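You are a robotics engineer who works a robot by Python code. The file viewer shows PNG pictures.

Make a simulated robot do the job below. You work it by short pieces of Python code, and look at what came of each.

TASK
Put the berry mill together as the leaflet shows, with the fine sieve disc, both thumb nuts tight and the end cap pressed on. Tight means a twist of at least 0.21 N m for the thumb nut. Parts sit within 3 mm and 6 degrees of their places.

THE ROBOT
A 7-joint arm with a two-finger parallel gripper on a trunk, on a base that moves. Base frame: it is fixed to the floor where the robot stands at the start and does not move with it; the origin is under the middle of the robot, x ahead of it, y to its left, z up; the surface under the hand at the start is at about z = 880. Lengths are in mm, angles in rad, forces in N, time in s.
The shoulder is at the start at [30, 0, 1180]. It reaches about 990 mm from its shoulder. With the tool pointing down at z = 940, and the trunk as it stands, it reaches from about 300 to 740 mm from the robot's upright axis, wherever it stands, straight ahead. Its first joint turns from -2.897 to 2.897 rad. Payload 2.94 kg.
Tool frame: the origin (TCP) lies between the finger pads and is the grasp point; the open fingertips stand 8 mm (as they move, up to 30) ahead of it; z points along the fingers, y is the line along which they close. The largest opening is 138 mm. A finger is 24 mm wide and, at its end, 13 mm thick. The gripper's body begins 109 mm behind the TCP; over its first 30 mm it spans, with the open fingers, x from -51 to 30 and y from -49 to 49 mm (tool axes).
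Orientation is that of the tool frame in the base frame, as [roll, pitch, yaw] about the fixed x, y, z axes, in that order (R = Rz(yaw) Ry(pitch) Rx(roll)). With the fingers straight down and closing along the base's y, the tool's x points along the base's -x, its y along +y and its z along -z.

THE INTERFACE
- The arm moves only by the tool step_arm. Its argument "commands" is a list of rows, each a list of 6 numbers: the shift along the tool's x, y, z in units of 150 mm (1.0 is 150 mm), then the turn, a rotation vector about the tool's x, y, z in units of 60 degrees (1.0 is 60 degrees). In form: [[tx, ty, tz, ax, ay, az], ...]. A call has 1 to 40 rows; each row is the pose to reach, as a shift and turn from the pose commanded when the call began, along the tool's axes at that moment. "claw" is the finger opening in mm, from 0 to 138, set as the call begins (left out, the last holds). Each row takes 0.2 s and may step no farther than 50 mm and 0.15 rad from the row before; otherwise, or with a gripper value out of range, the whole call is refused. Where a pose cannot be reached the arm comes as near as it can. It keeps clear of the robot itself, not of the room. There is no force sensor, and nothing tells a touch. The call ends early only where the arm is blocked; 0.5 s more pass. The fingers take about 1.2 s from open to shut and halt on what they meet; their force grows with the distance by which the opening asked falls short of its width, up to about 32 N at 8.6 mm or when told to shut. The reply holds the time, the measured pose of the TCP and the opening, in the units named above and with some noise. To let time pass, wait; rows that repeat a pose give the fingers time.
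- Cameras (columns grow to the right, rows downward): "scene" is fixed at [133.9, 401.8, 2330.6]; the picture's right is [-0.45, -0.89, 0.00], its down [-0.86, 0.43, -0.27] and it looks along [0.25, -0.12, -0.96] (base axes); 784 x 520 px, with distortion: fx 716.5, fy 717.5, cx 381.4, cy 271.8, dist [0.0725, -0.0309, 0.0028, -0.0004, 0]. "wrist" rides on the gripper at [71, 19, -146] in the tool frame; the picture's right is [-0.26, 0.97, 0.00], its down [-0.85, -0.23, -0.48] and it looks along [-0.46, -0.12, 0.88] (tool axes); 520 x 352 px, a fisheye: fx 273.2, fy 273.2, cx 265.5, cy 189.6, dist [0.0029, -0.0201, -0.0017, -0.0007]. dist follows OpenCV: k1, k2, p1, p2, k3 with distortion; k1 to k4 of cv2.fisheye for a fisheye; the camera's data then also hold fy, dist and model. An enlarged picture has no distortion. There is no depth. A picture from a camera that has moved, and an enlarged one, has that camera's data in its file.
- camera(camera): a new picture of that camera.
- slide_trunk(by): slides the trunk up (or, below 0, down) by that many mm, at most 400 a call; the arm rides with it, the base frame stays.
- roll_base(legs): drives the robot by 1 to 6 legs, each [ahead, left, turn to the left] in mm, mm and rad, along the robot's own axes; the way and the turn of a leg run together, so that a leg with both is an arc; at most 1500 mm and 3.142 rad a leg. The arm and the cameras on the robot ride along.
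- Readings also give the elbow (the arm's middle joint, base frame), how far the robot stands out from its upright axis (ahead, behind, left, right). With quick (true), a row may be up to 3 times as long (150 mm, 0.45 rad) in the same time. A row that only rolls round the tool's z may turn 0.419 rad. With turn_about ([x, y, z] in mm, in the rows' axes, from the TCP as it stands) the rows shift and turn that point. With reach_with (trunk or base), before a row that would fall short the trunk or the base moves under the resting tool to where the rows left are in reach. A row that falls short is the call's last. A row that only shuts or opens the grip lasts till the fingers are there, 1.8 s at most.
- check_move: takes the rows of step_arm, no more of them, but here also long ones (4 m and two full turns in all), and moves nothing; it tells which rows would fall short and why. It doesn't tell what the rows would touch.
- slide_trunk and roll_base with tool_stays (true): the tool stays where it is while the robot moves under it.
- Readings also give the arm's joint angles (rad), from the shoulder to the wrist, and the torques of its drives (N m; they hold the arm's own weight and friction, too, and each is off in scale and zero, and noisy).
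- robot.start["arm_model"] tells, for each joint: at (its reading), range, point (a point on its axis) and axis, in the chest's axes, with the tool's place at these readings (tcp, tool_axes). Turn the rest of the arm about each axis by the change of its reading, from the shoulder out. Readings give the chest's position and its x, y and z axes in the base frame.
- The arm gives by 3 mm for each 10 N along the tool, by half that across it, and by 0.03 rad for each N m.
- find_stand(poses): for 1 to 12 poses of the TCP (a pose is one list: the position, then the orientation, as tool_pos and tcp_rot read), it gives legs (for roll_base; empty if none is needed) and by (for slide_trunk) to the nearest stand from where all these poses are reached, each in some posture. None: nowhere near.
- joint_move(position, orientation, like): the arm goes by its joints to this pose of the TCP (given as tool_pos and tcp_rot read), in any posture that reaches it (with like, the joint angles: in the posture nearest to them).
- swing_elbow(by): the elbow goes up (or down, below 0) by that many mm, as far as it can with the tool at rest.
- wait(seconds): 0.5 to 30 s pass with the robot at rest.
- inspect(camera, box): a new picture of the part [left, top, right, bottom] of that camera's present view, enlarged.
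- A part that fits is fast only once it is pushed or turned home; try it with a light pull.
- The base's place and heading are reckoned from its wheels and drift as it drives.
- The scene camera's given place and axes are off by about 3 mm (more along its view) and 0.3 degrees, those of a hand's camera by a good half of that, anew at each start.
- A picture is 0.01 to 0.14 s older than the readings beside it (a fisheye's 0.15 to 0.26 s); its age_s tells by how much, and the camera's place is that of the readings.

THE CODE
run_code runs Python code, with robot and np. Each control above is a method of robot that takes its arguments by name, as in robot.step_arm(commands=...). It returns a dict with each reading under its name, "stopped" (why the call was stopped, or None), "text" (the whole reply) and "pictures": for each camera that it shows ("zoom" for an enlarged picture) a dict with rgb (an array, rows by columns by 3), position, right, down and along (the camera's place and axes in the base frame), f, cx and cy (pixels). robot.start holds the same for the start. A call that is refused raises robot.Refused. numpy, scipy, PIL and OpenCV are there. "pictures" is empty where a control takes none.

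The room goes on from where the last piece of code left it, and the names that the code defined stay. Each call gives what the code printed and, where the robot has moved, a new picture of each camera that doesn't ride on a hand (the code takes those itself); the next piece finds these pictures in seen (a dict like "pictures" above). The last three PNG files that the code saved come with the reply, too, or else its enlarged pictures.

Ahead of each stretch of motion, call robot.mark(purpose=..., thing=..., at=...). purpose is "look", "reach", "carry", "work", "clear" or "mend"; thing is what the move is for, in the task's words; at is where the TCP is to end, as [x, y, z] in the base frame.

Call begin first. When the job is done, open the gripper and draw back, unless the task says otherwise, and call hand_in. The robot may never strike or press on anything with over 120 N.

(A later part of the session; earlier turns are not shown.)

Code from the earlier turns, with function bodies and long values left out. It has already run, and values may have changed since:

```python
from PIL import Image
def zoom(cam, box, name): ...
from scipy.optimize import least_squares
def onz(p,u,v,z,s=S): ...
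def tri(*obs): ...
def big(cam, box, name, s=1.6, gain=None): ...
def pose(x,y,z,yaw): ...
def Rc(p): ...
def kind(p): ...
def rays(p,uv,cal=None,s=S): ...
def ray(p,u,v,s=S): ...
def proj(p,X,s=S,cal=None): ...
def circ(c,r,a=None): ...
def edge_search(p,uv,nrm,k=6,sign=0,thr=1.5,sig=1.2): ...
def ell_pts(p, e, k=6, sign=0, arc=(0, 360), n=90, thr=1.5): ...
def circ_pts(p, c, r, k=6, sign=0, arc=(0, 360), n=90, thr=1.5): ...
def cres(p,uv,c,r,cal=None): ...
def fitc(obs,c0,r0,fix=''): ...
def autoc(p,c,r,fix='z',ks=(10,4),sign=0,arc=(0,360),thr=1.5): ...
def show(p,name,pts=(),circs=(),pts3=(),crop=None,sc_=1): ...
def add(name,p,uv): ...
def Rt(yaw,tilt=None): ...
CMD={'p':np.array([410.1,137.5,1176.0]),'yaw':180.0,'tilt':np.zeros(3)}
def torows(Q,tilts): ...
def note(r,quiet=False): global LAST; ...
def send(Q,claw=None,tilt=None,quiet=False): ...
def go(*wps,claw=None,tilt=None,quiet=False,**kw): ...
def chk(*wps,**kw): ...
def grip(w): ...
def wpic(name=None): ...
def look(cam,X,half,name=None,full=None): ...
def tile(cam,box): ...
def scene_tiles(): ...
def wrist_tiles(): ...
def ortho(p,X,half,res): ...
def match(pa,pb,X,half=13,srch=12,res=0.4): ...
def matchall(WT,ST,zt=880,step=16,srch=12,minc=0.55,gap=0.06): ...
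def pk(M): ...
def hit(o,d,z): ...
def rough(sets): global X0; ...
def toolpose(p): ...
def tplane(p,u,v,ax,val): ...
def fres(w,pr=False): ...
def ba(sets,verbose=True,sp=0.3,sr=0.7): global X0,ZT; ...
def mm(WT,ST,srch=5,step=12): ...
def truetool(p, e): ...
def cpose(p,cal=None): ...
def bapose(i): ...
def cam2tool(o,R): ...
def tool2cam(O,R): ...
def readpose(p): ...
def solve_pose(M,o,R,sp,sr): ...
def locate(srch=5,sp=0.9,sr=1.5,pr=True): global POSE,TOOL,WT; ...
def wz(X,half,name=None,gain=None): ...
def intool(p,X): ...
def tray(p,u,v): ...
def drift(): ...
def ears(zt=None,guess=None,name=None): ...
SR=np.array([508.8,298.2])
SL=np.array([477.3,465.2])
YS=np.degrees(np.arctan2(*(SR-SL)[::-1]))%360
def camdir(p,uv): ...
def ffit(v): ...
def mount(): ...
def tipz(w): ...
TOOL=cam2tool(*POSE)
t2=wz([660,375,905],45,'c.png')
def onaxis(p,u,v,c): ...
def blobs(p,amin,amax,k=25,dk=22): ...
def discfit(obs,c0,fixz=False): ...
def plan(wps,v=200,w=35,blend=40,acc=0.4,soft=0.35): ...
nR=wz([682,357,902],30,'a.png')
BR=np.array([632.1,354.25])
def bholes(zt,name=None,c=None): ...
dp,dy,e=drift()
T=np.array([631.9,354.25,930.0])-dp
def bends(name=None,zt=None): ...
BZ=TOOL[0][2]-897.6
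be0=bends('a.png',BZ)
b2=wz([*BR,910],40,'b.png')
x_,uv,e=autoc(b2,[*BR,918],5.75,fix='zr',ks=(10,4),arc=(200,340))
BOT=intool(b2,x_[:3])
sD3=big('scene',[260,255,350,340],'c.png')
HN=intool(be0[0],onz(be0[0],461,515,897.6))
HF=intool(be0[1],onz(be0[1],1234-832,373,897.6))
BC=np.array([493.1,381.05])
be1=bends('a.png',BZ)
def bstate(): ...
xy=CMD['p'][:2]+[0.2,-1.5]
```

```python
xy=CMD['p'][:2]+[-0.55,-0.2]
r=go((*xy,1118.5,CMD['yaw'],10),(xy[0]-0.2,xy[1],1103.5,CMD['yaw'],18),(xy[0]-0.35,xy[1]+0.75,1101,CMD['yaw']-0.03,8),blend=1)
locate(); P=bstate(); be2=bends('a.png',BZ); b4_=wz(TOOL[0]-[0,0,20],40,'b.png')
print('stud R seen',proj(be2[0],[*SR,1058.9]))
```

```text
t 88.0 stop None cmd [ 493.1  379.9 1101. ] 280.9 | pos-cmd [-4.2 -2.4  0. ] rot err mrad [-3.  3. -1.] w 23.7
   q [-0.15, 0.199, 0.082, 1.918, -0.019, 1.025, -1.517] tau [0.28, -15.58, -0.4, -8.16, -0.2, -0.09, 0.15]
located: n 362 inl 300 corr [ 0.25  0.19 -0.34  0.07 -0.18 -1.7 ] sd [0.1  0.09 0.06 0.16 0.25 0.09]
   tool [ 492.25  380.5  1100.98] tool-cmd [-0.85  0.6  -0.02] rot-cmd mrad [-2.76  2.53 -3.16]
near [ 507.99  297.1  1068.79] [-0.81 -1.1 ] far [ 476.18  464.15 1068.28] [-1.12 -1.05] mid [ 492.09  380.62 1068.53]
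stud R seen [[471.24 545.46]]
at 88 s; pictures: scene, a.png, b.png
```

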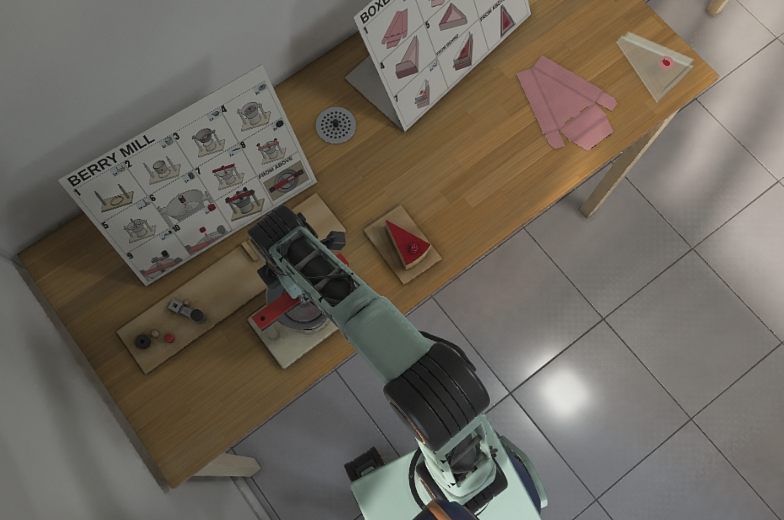

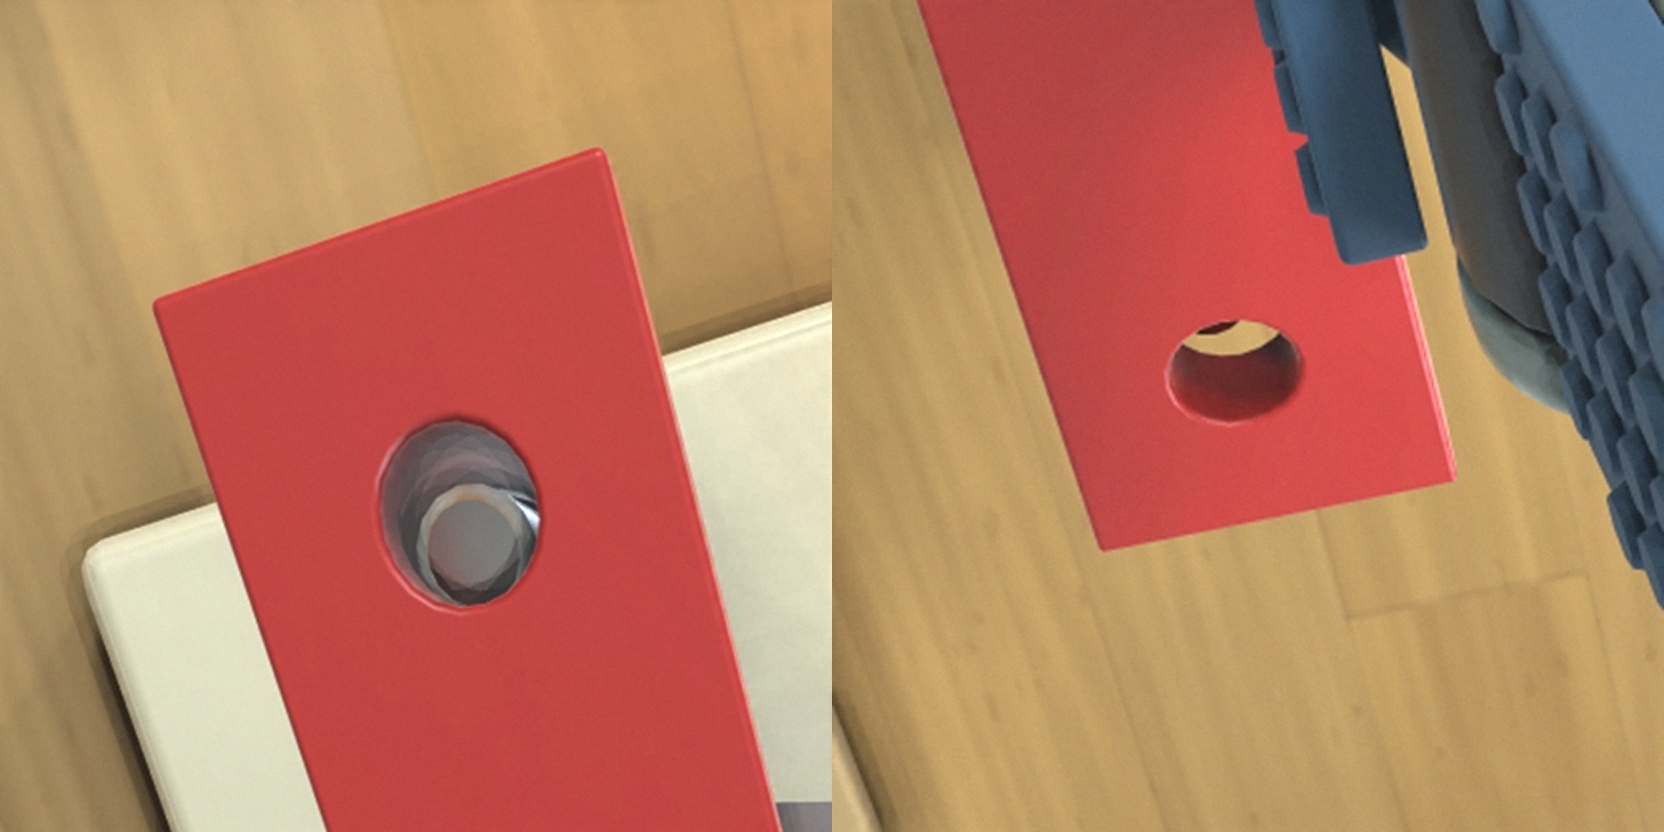

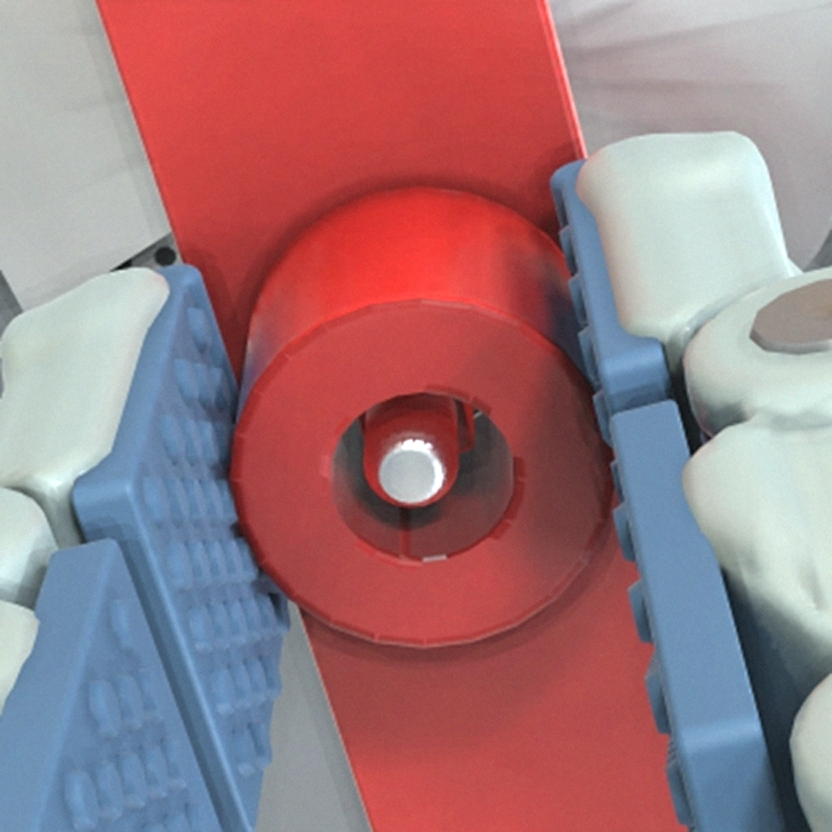

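```python
xy=CMD['p'][:2]+[0.85,1.05]
r=go((*xy,1100.3,CMD['yaw'],5),(*xy,1094,CMD['yaw'],12),(*xy,1082,CMD['yaw'],25),(*xy,1076.3,CMD['yaw'],12),blend=0.5)
locate(); P=bstate(); be3=bends('a.png',BZ); b5=wz(TOOL[0]-[0,0,10],40,'b.png')
sM4=big('scene',[235,300,300,345],'c.png')
```

```text
t 90.7 stop None cmd [ 493.95  380.95 1076.3 ] 280.9 | pos-cmd [-5.55 -3.15  1.5 ] rot err mrad [-5.  2. -1.] w 23.7
   q [-0.152, 0.236, 0.084, 1.95, -0.024, 0.96, -1.51] tau [0.75, -14.81, -0.39, -6.48, -0.15, -0.15, 0.03]
located: n 317 inl 273 corr [ 1.08 -1.16 -0.57  0.38  0.16 -1.07] sd [0.1  0.08 0.05 0.15 0.26 0.09]
   tool [ 493.37  381.3  1077.22] tool-cmd [-0.58  0.35  0.92] rot-cmd mrad [-4.41  2.58 -3.11]
near [ 509.12  297.85 1045.17] [ 0.32 -0.35] far [ 477.3   464.89 1044.39] [-0.   -0.31] mid [ 493.21  381.37 1044.78]
at 91 s; pictures: scene, a.png, b.png, c.png
```

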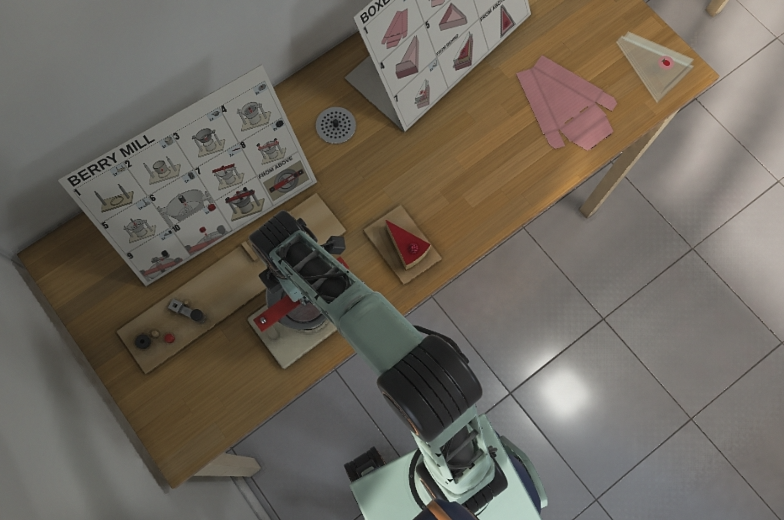

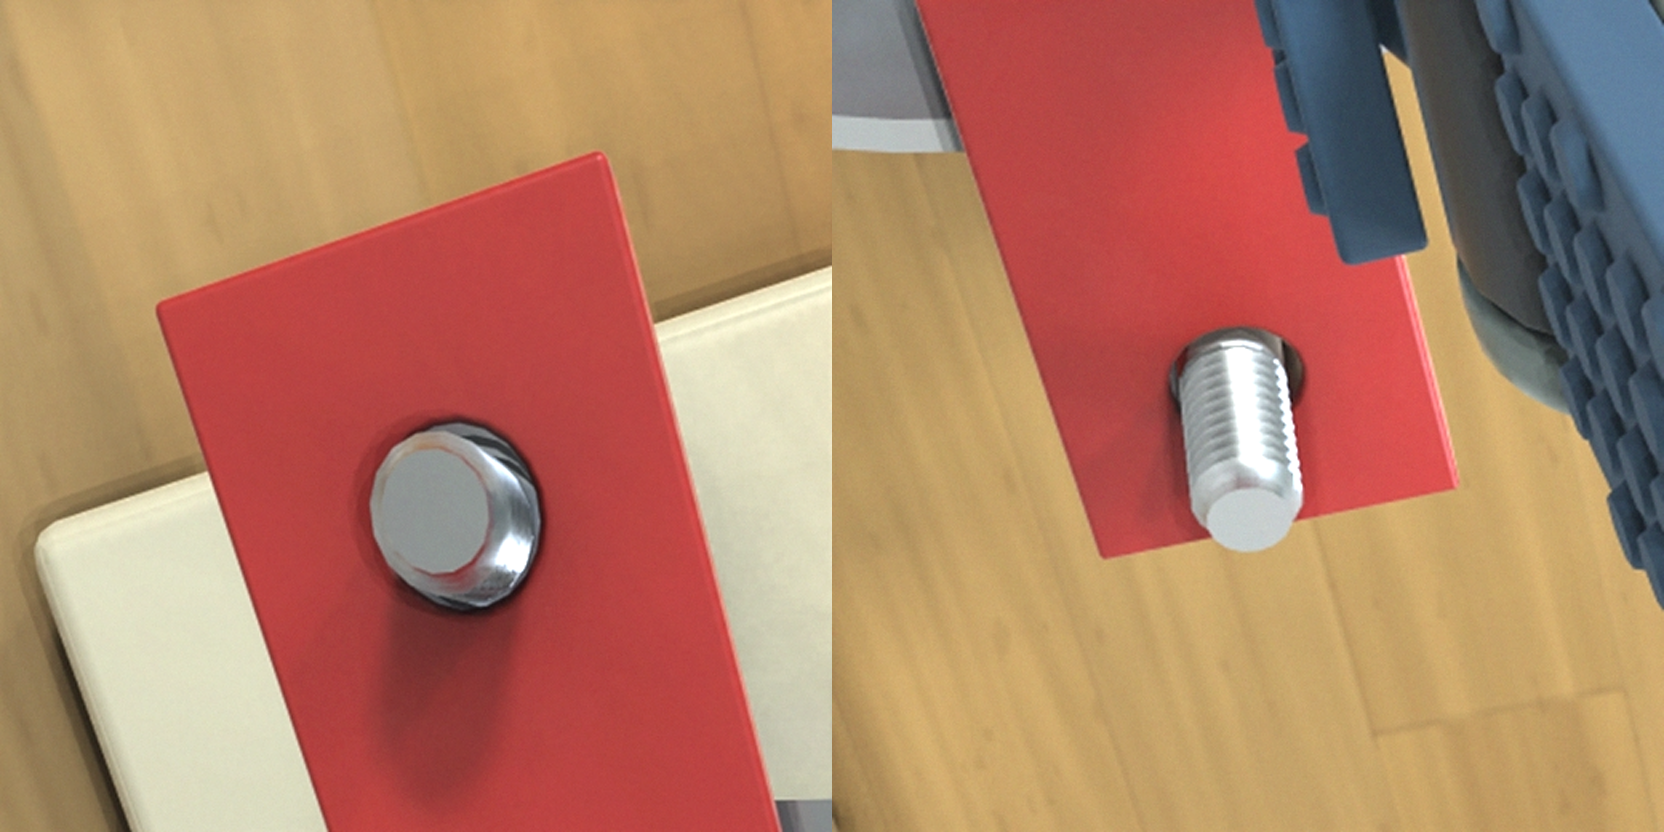

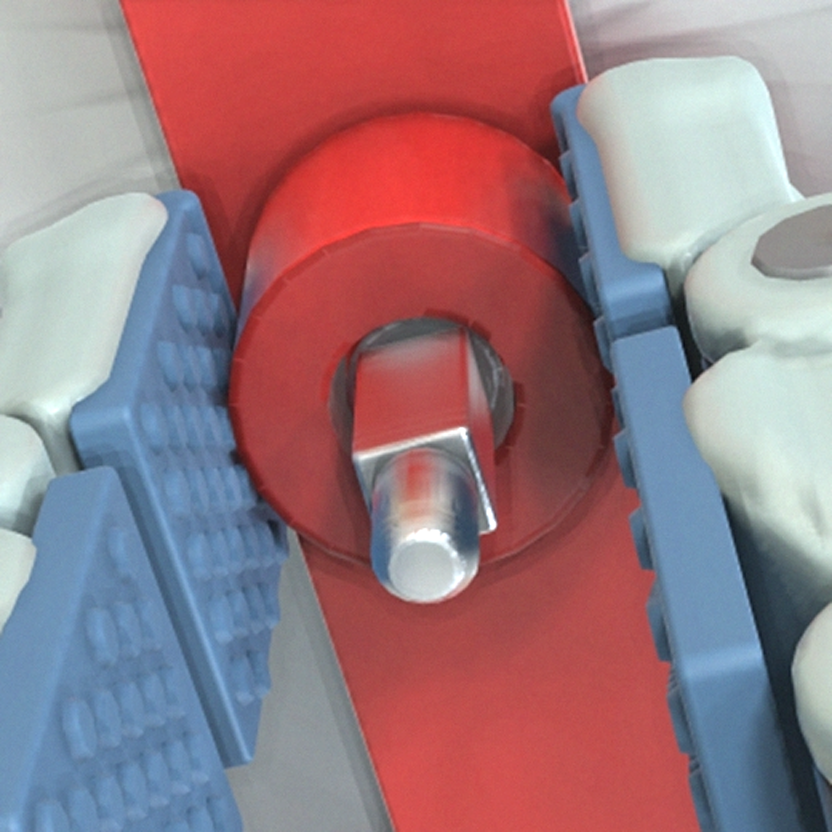

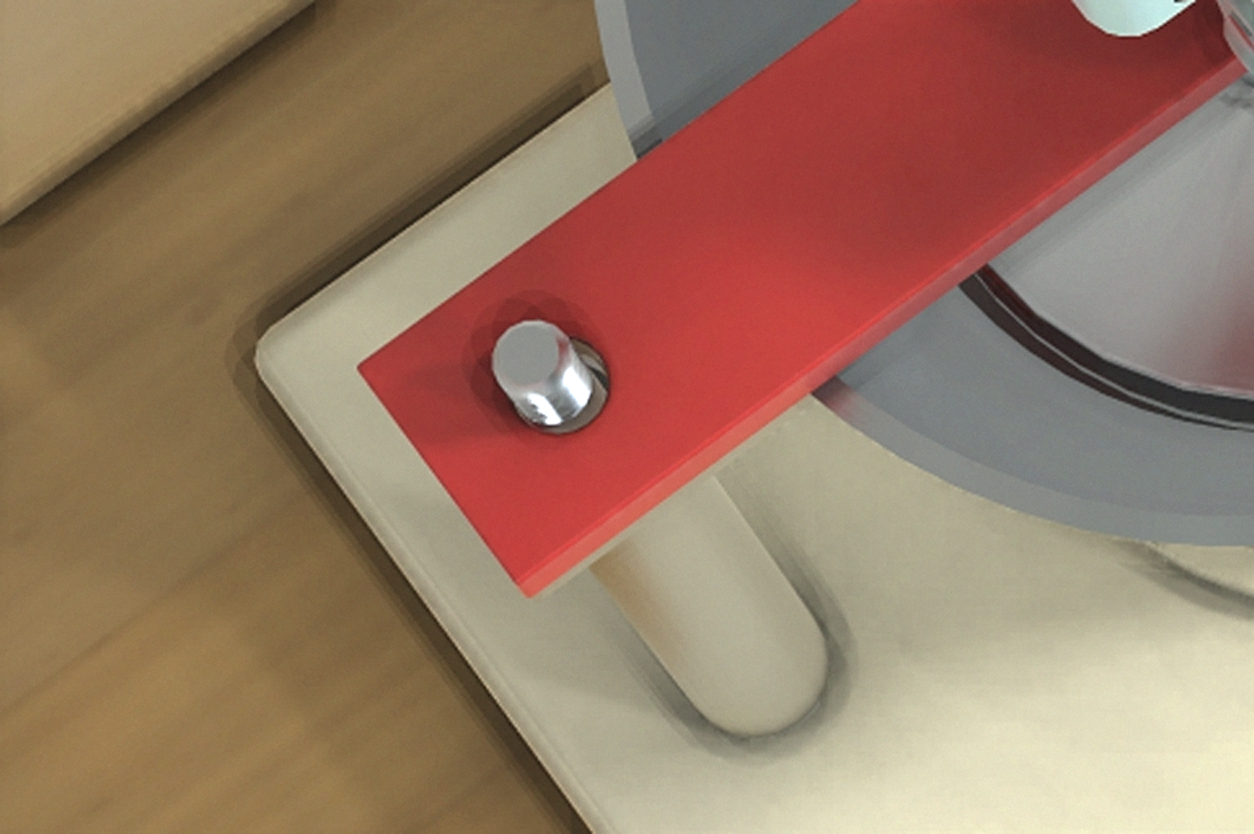

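```python
NR=np.array([681.7,357.6])
robot.mark(purpose='clear',thing='bridge',at=[493,381,1130])
r=grip(39)
robot.mark(purpose='reach',thing='thumb nut',at=[681.7,357.6,919])
r=go((*CMD['p'][:2],1150,281),(675,358,1130,277),(NR[0]+0.8,NR[1],940,275.9,160),blend=40,tilt=[0.001,-0.003,0])
locate(); W=wpic('a.png'); n2=wz([*NR,900],40,'b.png')
x_,uv,e=autoc(n2,[*NR,902.4],4.4,fix='z',ks=(10,4),arc=(200,340)); print('nut hole',x_,e,intool(n2,x_[:3]))
sD4=big('scene',[245,250,365,345],'c.png')
```

```text
t 91.4 stop None cmd [ 493.95  380.95 1076.3 ] 280.9 | pos-cmd [-4.25 -2.35 -0.3 ] rot err mrad [-5.  2. -1.] w 39.1
   q [-0.152, 0.236, 0.084, 1.951, -0.026, 0.956, -1.51] tau [0.19, -16.2, -0.4, -7.44, -0.13, -0.06, 0.02]
t 94.8 stop None cmd [682.5 357.6 940. ] 275.9 | pos-cmd [-4.8 -3.2 -0.6] rot err mrad [-1. -1. -2.] w 39.1
   q [-0.098, 0.871, 0.03, 1.312, -0.026, 0.955, -1.538] tau [0.27, -27.96, -0.15, -7.15, -0.23, -0.18, 0.04]
located: n 142 inl 130 corr [ 0.34 -1.68  0.04  0.33  1.25 -0.51] sd [0.08 0.06 0.05 0.18 0.3  0.14]
   tool [681.58 356.44 941.58] tool-cmd [-0.92 -1.16  1.58] rot-cmd mrad [ 0.51  1.1  -4.61]
nut hole [681.57 358.19 902.4    4.4 ] 0.02 [-1.69 -0.09 39.18]
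at 95 s; pictures: scene, a.png, b.png, c.png
```

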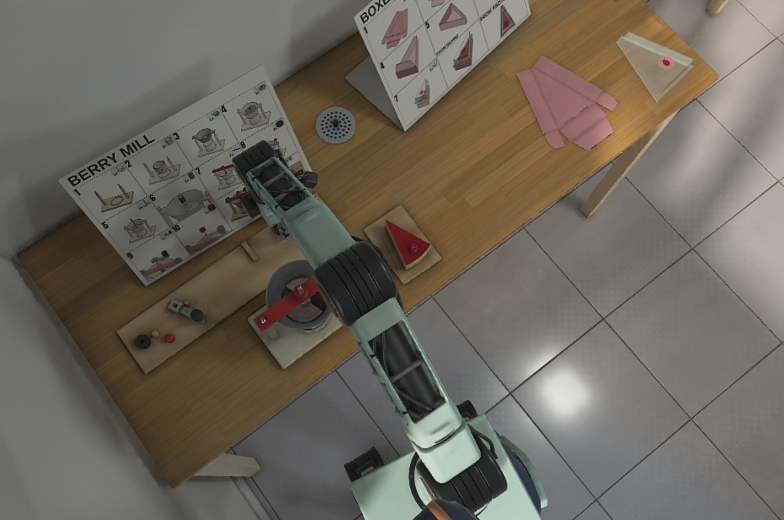

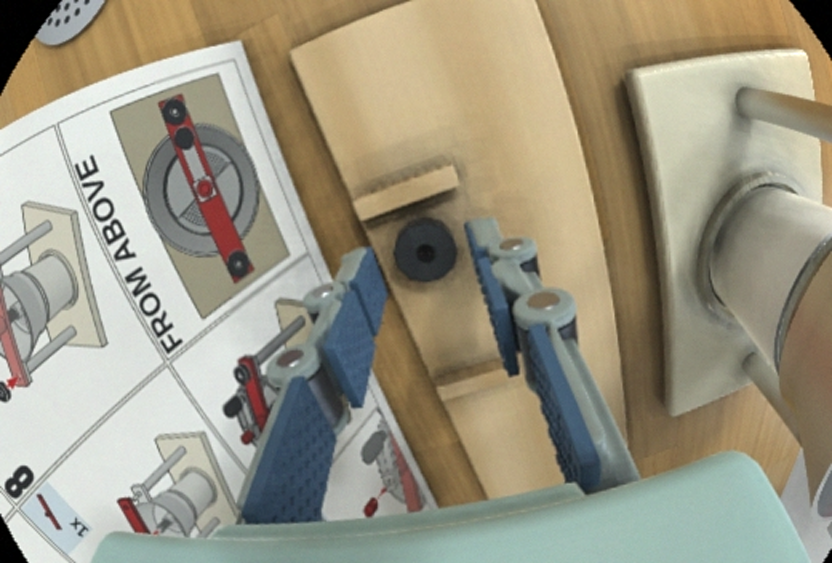

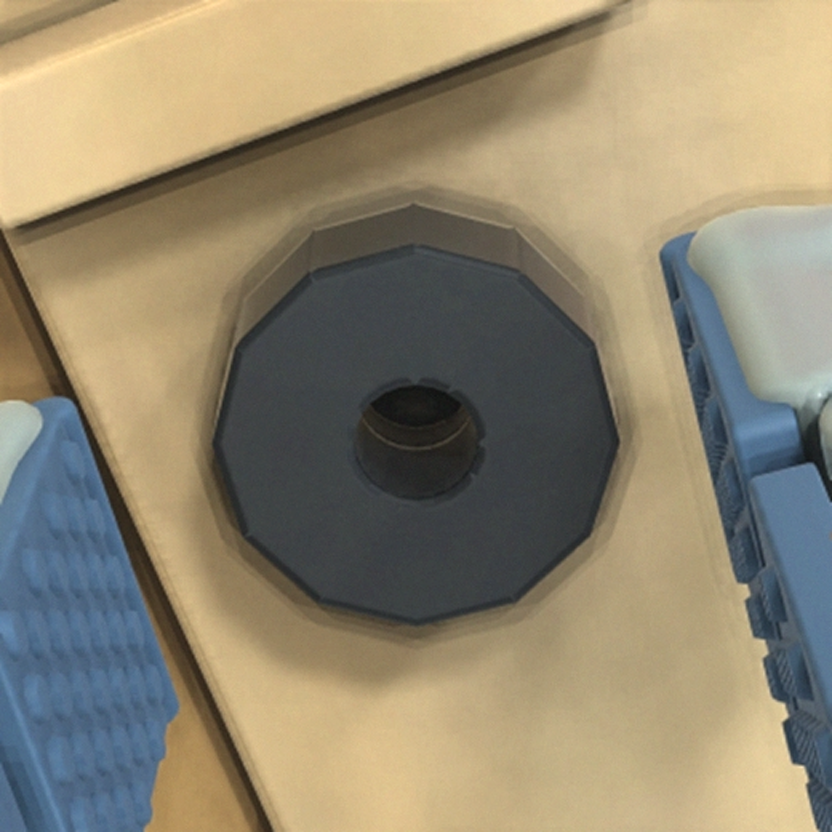

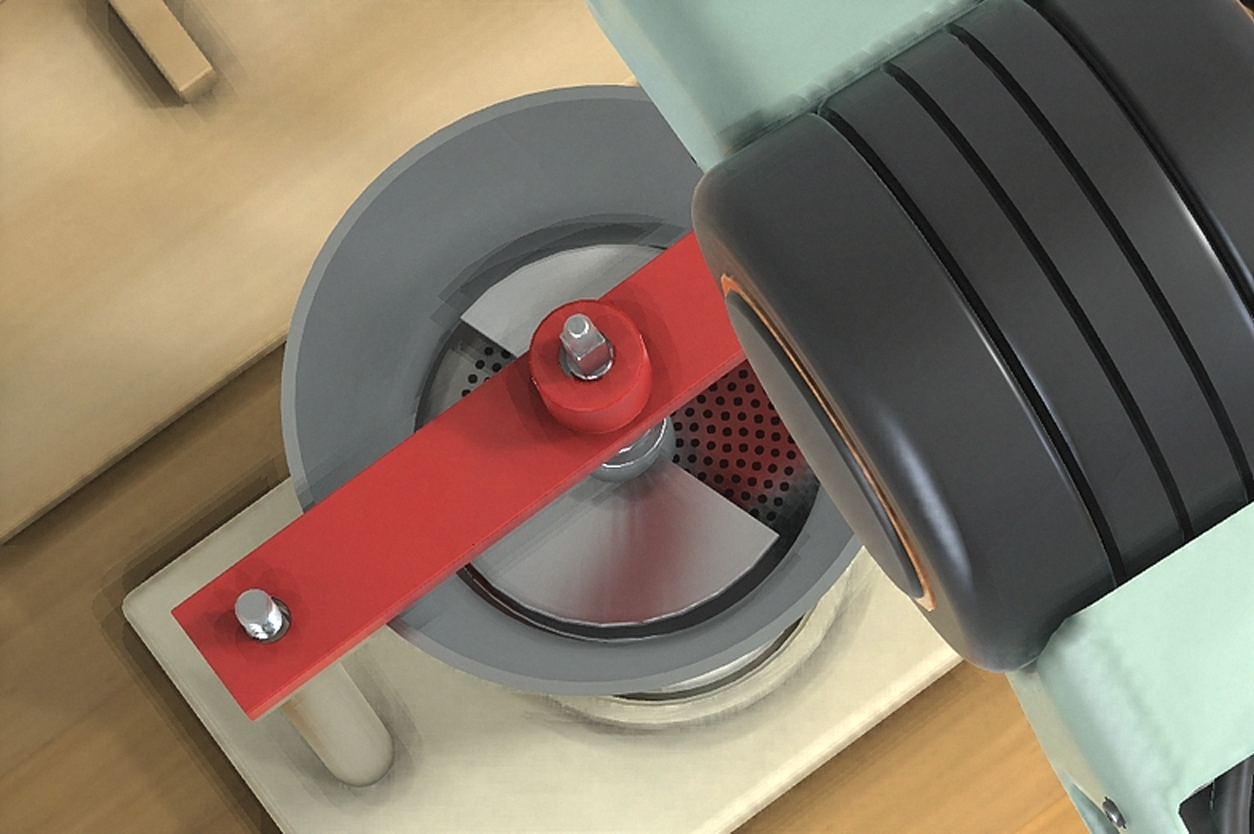

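```python
def gonfit(obs,c0,r0=14.55,fix=''):
    def f(v):
        out=[]
        for p,uv in obs:
            o,d=rays(p,uv); X=hit(o,d,c0[2] if 'z' in fix else v[2])[:,:2]-v[:2]
            a=np.arctan2(X[:,1],X[:,0]); k=np.round((a-v[4])/np.radians(30)); aa=v[4]+k*np.radians(30)
            out.append((X-(r0 if 'r' in fix else v[3])*np.stack([np.cos(aa),np.sin(aa)],1)).ravel())
        return np.concatenate(out)
    p,uv=obs[0]; X=onz(p,*uv[0],c0[2]); a0=np.arctan2(X[1]-c0[1],X[0]-c0[0])
    s=least_squares(f,np.r_[c0,r0,a0],loss='soft_l1',f_scale=0.1); v=s.x.copy(); v[4]=np.degrees(v[4])%30
    return v,np.abs(s.fun).mean().round(3)
vA=[(411,195),(537,219),(636,305),(683,431),(665,556),(588,652),(474,688),(354,664),(256,587),(206,467),(217,341),(291,239)]
vB=[(414,243),(521,271),(596,345),(619,443),(592,537),(516,602),(416,625),(315,600),(240,533),(213,440),(237,345),(310,271)]
vC=[(334,455),(382,470),(424,509),(446,558),(442,597),(415,627),(373,636),(325,620),(284,583),(260,537),(261,494),(290,463)]
NF=gonfit([(nR,vA),(n2,vB),(t2,vC)],[*NR,902.5]); print(NF)
print('bottom',gonfit([(n2,[(414,203),(313,230),(517,228)])],[*NF[0][:2],890],NF[0][3],fix='r'))
print('bridge holes after release',onz(sD4,266,618,1044.7),'boss',autoc(sD4,[493.2,381.4,1065.3],11.95,fix='zr',ks=(5,3),arc=(150,380))[0],'tip',onz(sD4,578,326,1086.6))
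dp,dy,e=drift(); dp[2]=0.8
T=np.r_[NF[0][:2],919.2]-dp
robot.mark(purpose='reach',thing='thumb nut',at=[float(v) for v in T])
r=go((*T,270+NF[0][4]-15-dy),v=40)
r=grip(18)
locate(); n3=wz([*NR,900],40,'a.png')
```

```text
(array([681.47, 357.58, 903.59,  14.48,  20.45]), np.float64(0.102))
bottom (array([681.29, 356.97, 896.23,  13.34,  21.15]), np.float64(0.02))
bridge holes after release [ 477.58  464.51 1044.7 ] boss [ 493.22  381.09 1065.3    11.95] tip [ 493.42  380.21 1086.6 ]
t 96.4 stop None cmd [682.4  358.74 918.4 ] 275.7 | pos-cmd [-3.4  -1.44 -0.8 ] rot err mrad [-0. -3.  1.] w 39.1
   q [-0.099, 0.906, 0.031, 1.318, -0.03, 0.915, -1.532] tau [0.31, -27.72, -0.64, -6.61, -0.23, -0.16, 0.05]
t 97.2 stop None cmd [682.4  358.74 918.4 ] 275.7 | pos-cmd [-3.4  -1.54 -0.9 ] rot err mrad [-0. -3.  1.] w 29.0
   q [-0.099, 0.906, 0.031, 1.318, -0.03, 0.915, -1.532] tau [0.06, -27.94, -0.03, -7.06, -0.15, -0.05, 0.09]
located: n 109 inl 100 corr [ 0.55 -1.09 -0.91  0.46 -0.41 -0.09] sd [0.1  0.07 0.06 0.25 0.42 0.18]
   tool [681.91 358.34 917.65] tool-cmd [-0.49 -0.41 -0.75] rot-cmd mrad [ 0.6  -0.41 -1.42]
at 97 s; pictures: scene, a.png
```

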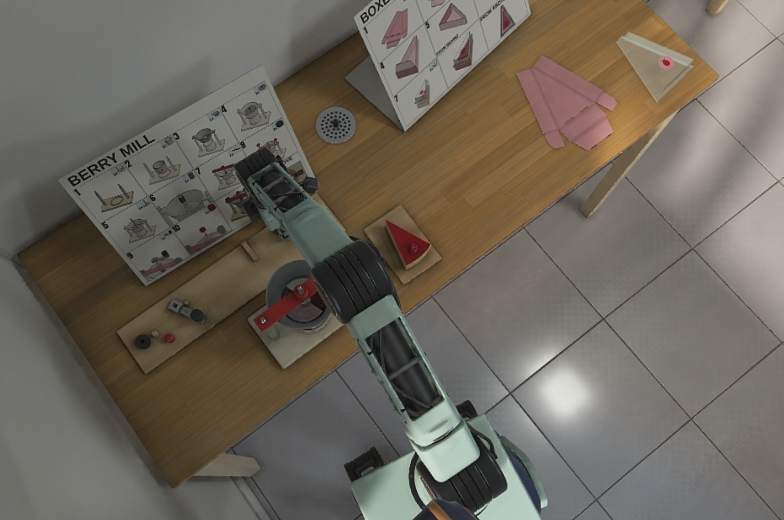

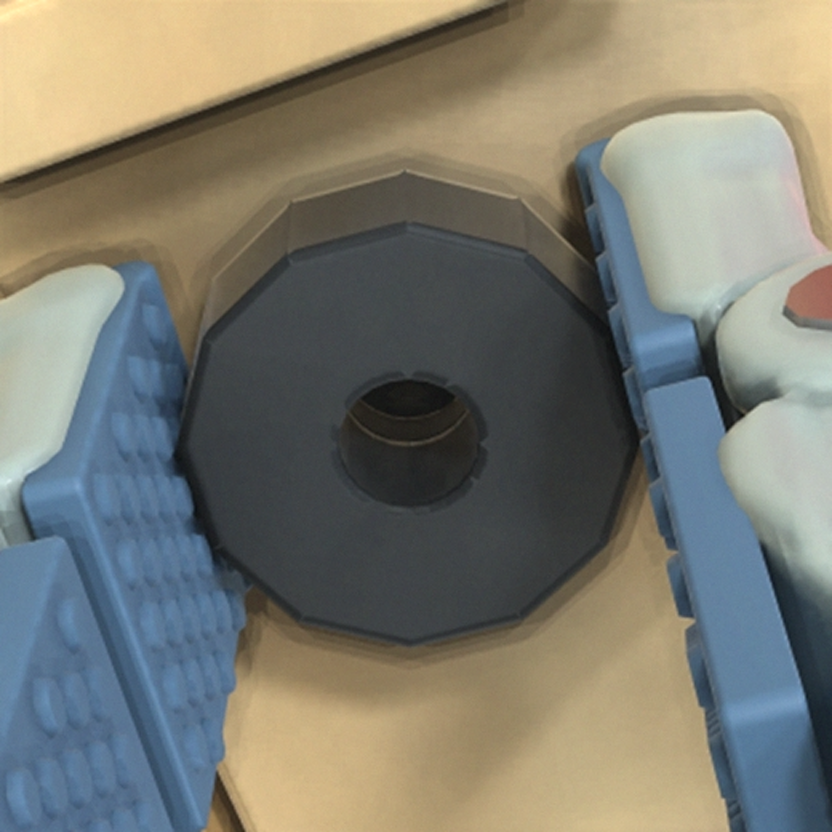

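```python
vD=[(410,221),(530,251),(613,332),(640,440),(607,548),(521,619),(412,646),(300,619),(215,545),(179,445),(204,337),(287,257)]
g=gonfit([(n3,vD)],[*NR,903.6],fix='z'); print(g); NT=intool(n3,np.r_[g[0][:2],903.6]); print('nut top in tool',NT)
vx=onz(n3,410,221,903.6); print('lower corner z',onaxis(n3,405,171,vx[:2]))
NB=NT+[0,0,903.6-889.7]
def aim(Xw,Xt,yaw,R=None):
    # TCP place that puts the tool point Xt at Xw, for this yaw
    return np.asarray(Xw,float)-Rt(yaw).apply(Xt)
Y0=343
T=aim([*SR,1063.5],NB,Y0); print(T)
chk((*CMD['p'][:2],1100,285),(T[0],T[1],1135,Y0),(*T,Y0))
robot.mark(purpose='carry',thing='thumb nut',at=[float(v) for v in T])
r=go((*CMD['p'][:2],1125,295),(T[0]+0.7,T[1],1135,Y0),(T[0]+0.7,T[1],T[2],Y0,70),blend=40,v=180,w=38)
locate(); print('nut bottom',TOOL[0]+TOOL[1]@NB); n4=wz(TOOL[0]+TOOL[1]@NT,45,'a.png'); W=wpic('b.png')
```

```text
(array([  681.82,   357.63, 16336.41,    14.48,    20.99]), np.float64(0.081))
nut top in tool [ 0.72  0.2  14.05]
lower corner z (np.float64(894.5418052582955), np.float64(0.3645987403972343))
[ 508.17  298.6  1091.45]
every row is in reach
t 101.0 stop None cmd [ 508.87  298.6  1091.45] 343.0 | pos-cmd [-3.47 -1.8   1.25] rot err mrad [-2. -1. -2.] w 29.0
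   q [0.194, 0.227, 0.253, 1.915, -0.068, 1.004, -2.749] tau [0.54, -15.73, -0.49, -7.22, -0.22, -0.18, -0.04]
located: n 313 inl 253 corr [ 0.46 -0.06  1.31  0.11 -0.05 -1.29] sd [0.06 0.07 0.04 0.12 0.14 0.06]
   tool [ 507.57  298.64 1093.43] tool-cmd [-1.31  0.04  1.98] rot-cmd mrad [-2.06 -0.8  -5.69]
nut bottom [ 508.3   298.2  1065.48]
at 101 s; pictures: scene, a.png, b.png
```

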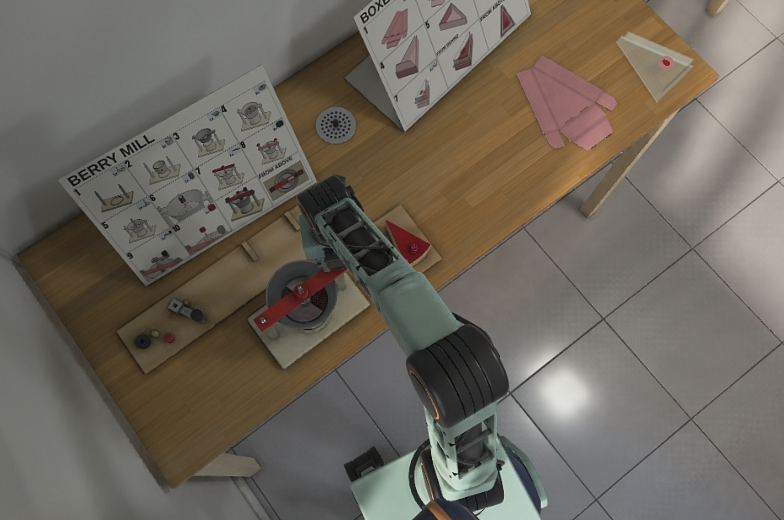

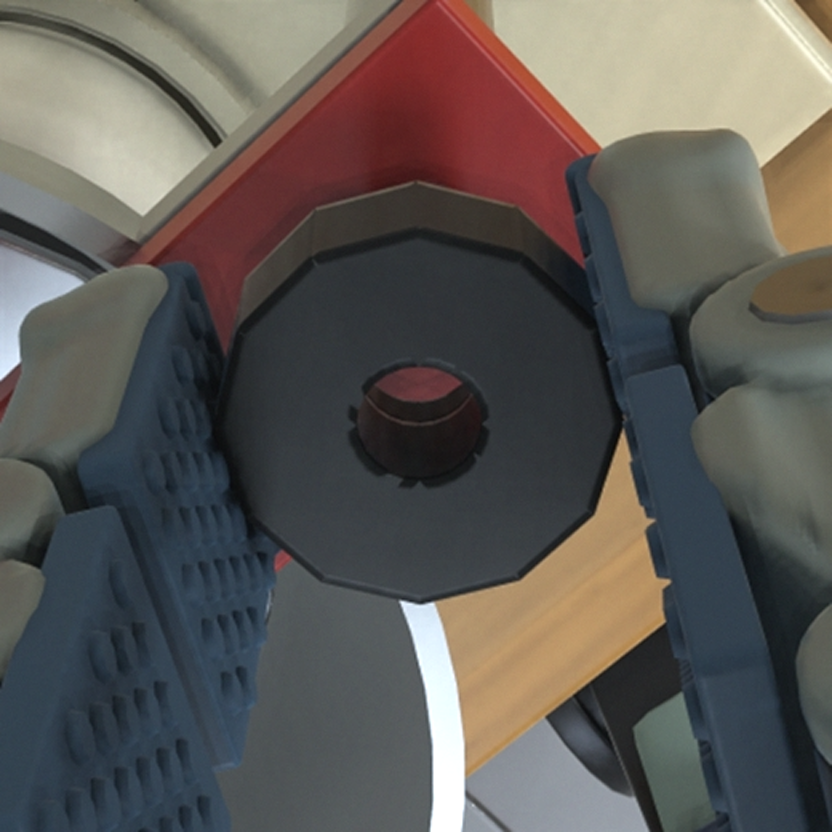

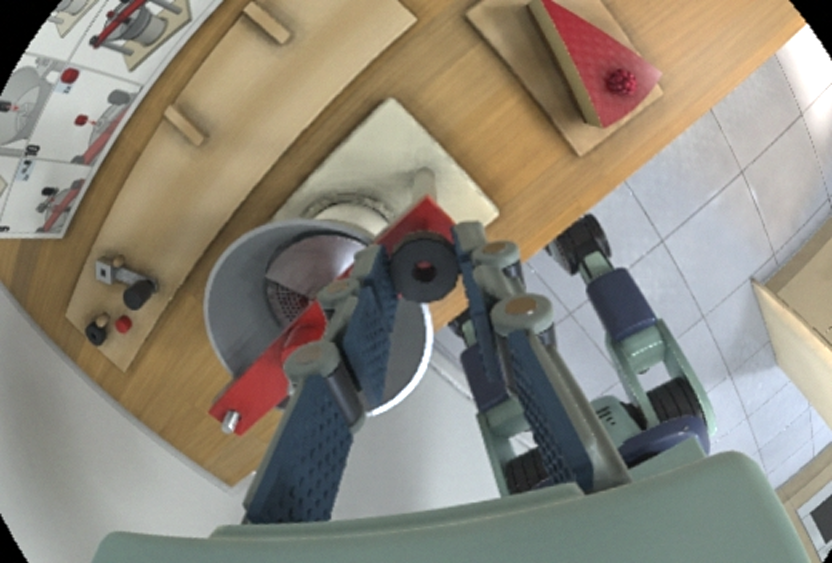

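```python
xy=CMD['p'][:2]+[0.3,0.0]
robot.mark(purpose='carry',thing='thumb nut',at=[508.2,298.6,1082])
r=go((*xy,1088,Y0,12),(*xy,1081.5,Y0,9),blend=1)
locate(); print('nut bottom',TOOL[0]+TOOL[1]@NB); n5=wz(TOOL[0]+TOOL[1]@NT,45,'a.png')
```

```text
t 102.9 stop None cmd [ 509.17  298.6  1081.5 ] 343.0 | pos-cmd [-4.97 -1.7   0.1 ] rot err mrad [-2. -1. -2.] w 29.0
   q [0.192, 0.241, 0.253, 1.93, -0.073, 0.976, -2.745] tau [0.24, -16.99, -0.43, -7.43, -0.24, 0.0, 0.05]
located: n 305 inl 243 corr [ 0.64 -0.37 -0.66 -0.99  0.36 -1.68] sd [0.07 0.08 0.05 0.14 0.16 0.06]
   tool [ 507.68  298.69 1081.82] tool-cmd [-1.49  0.09  0.32] rot-cmd mrad [-2.29  0.29 -5.57]
nut bottom [ 508.38  298.25 1053.87]
at 103 s; pictures: scene, a.png
```

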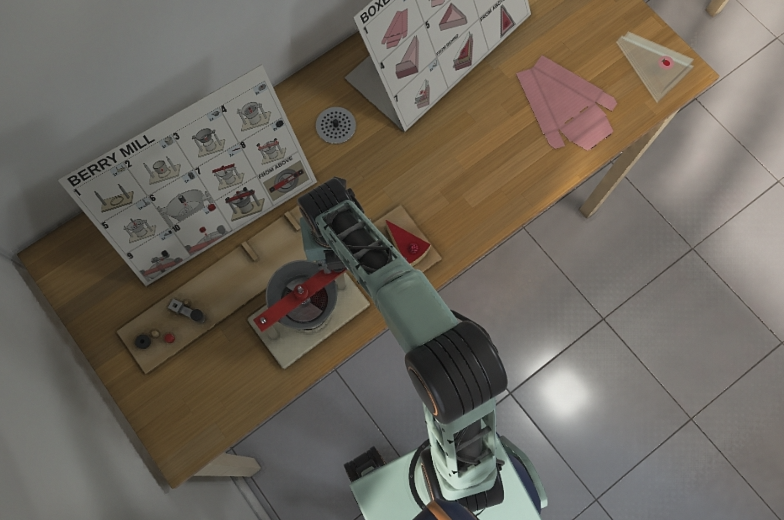

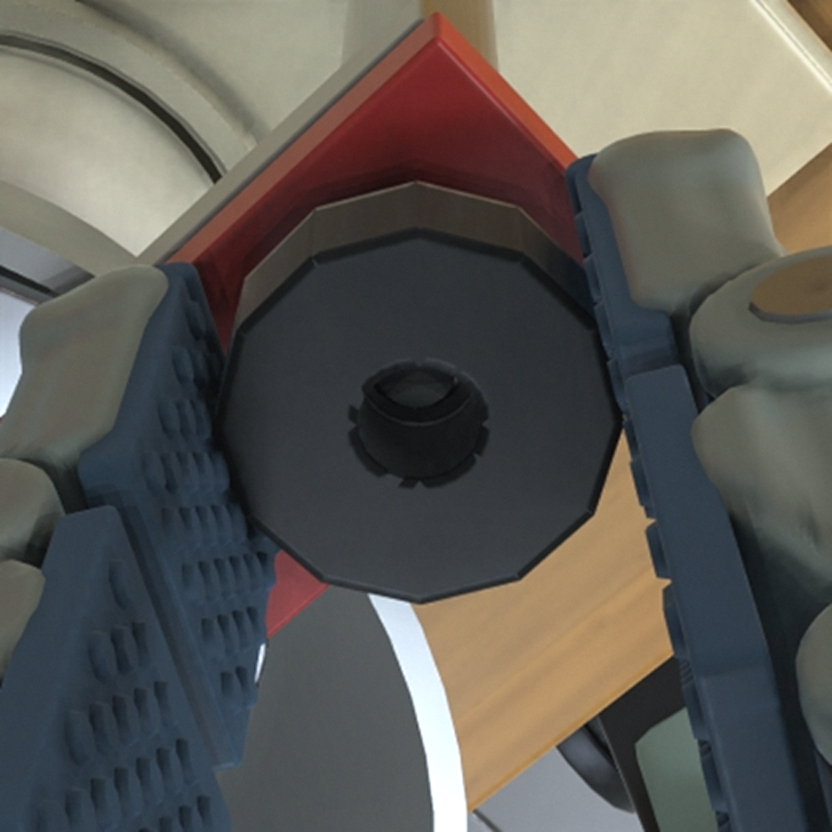

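```python
xy=CMD['p'][:2]+[0.25,0.0]
r=go((*xy,1076.5,Y0),v=8)
locate(); print('nut bottom',TOOL[0]+TOOL[1]@NB); n5=wz(TOOL[0]+TOOL[1]@NT,45,'a.png')
```

```text
t 104.4 stop None cmd [ 509.42  298.6  1076.5 ] 343.0 | pos-cmd [-5.22 -1.6  -0.2 ] rot err mrad [-4. -0. -2.] w 29.0
   q [0.19, 0.25, 0.251, 1.937, -0.077, 0.962, -2.74] tau [0.45, -17.92, 0.42, -7.94, -0.1, 0.06, 0.03]
located: n 280 inl 215 corr [ 0.71 -0.11  1.46  0.37  0.76 -1.82] sd [0.06 0.08 0.05 0.14 0.14 0.06]
   tool [ 507.51  298.67 1076.98] tool-cmd [-1.91  0.07  0.48] rot-cmd mrad [-2.17 -0.78 -5.69]
nut bottom [ 508.24  298.23 1049.03]
at 104 s; pictures: scene, a.png
```

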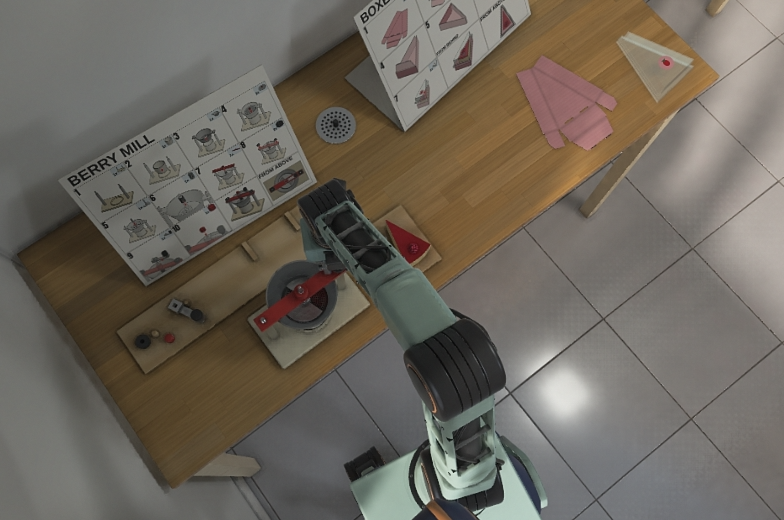

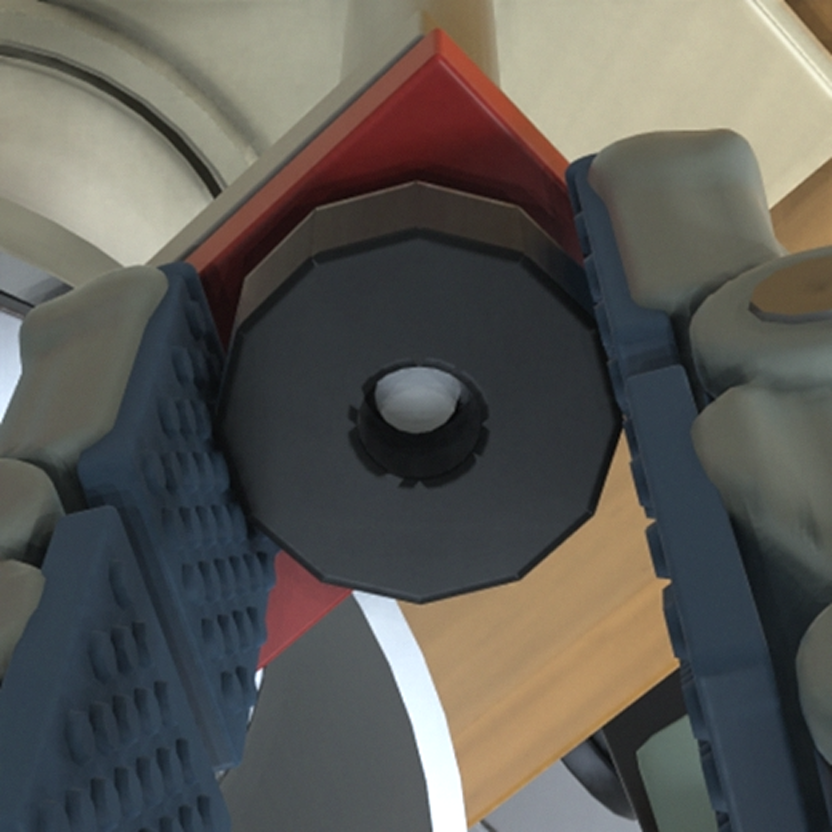

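```python
xy=CMD['p'][:2]+[0.2,0.0]
r=go((*xy,1073.0,Y0),v=7)
locate(); print('nut bottom',TOOL[0]+TOOL[1]@NB); n5=wz(TOOL[0]+TOOL[1]@NT,45,'a.png')
```

```text
t 105.9 stop None cmd [ 509.62  298.6  1073.  ] 343.0 | pos-cmd [-5.42 -1.5   3.3 ] rot err mrad [-4. -0. -4.] w 29.0
   q [0.188, 0.253, 0.253, 1.934, -0.08, 0.962, -2.738] tau [-0.36, -13.46, 0.46, -5.36, 0.24, -0.97, 0.16]
located: n 279 inl 233 corr [ 1.22 -0.32  0.45 -0.03  1.92 -2.09] sd [0.06 0.08 0.05 0.13 0.15 0.06]
   tool [ 507.84  298.46 1075.9 ] tool-cmd [-1.78 -0.15  2.9 ] rot-cmd mrad [-3.16  0.54 -6.16]
nut bottom [ 508.54  297.99 1047.96]
at 106 s; pictures: scene, a.png
```

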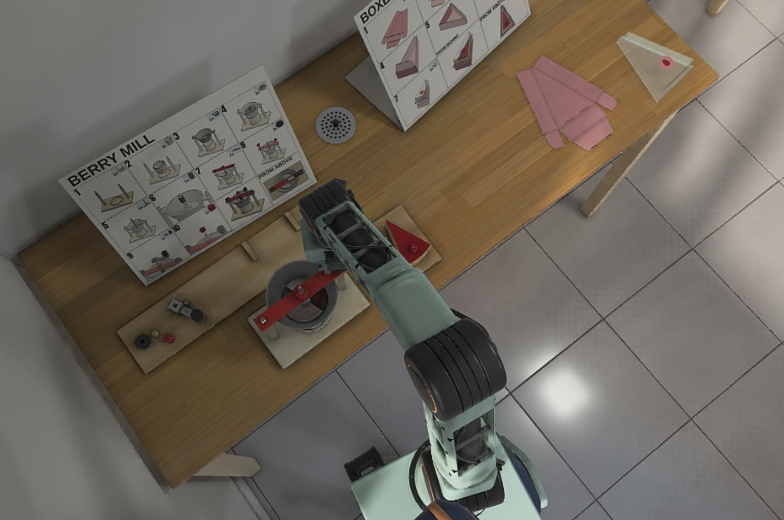

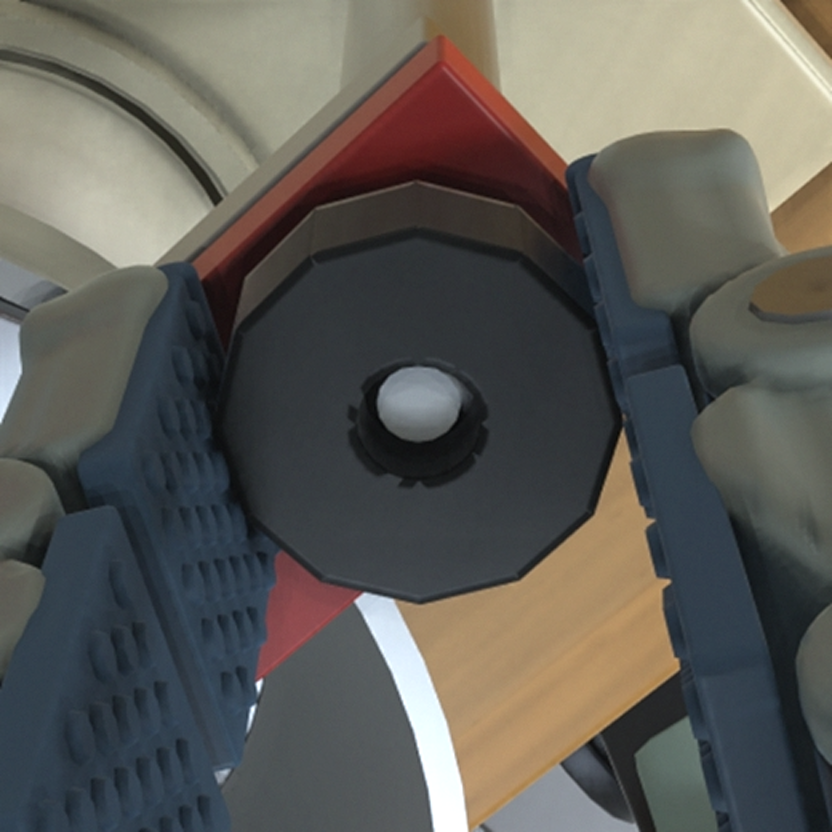

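```python
def turn(deg,dz=0,w=38,shift=(0,0),soft=0.3,quiet=False):
    # turn clockwise about the nut's own axis
    c=CMD['p']+Rt(CMD['yaw']).apply(NT)
    Q=plan([(*CMD['p'],CMD['yaw']-deg)],w=w,acc=0.3,soft=soft)
    fr=(CMD['yaw']-Q[:,3])/deg
    for q,f in zip(Q,fr): q[:3]=c-Rt(q[3]).apply(NT)+np.r_[np.array(shift)*min(1,f*4),dz*f]
    return send(Q,quiet=quiet)
def nutstate(name='a.png'):
    locate(); print('   nut bottom',TOOL[0]+TOOL[1]@NB); return wz(TOOL[0]+TOOL[1]@NT,45,name)
robot.mark(purpose='work',thing='thumb nut',at=[508.7,298.2,1073])
r=turn(90,dz=0,shift=(-0.3,0))
n6=nutstate()
```

```text
t 109.2 stop None cmd [ 510.35  298.83 1073.  ] 253.0 | pos-cmd [-5.75 -1.63  2.9 ] rot err mrad [-3.  1.  4.] w 29.0
   q [0.005, 0.248, 0.04, 1.932, -0.012, 0.962, -1.232] tau [-0.46, -14.4, -0.6, -7.58, -0.04, -1.28, 0.12]
located: n 552 inl 506 corr [ 0.11 -0.19 -0.23  2.73 -1.47  6.85] sd [0.08 0.05 0.03 0.12 0.21 0.05]
   tool [ 509.16  299.21 1075.65] tool-cmd [-1.19  0.38  2.65] rot-cmd mrad [-0.5   1.49  6.48]
   nut bottom [ 508.81  298.59 1047.71]
at 109 s; pictures: scene, a.png
```

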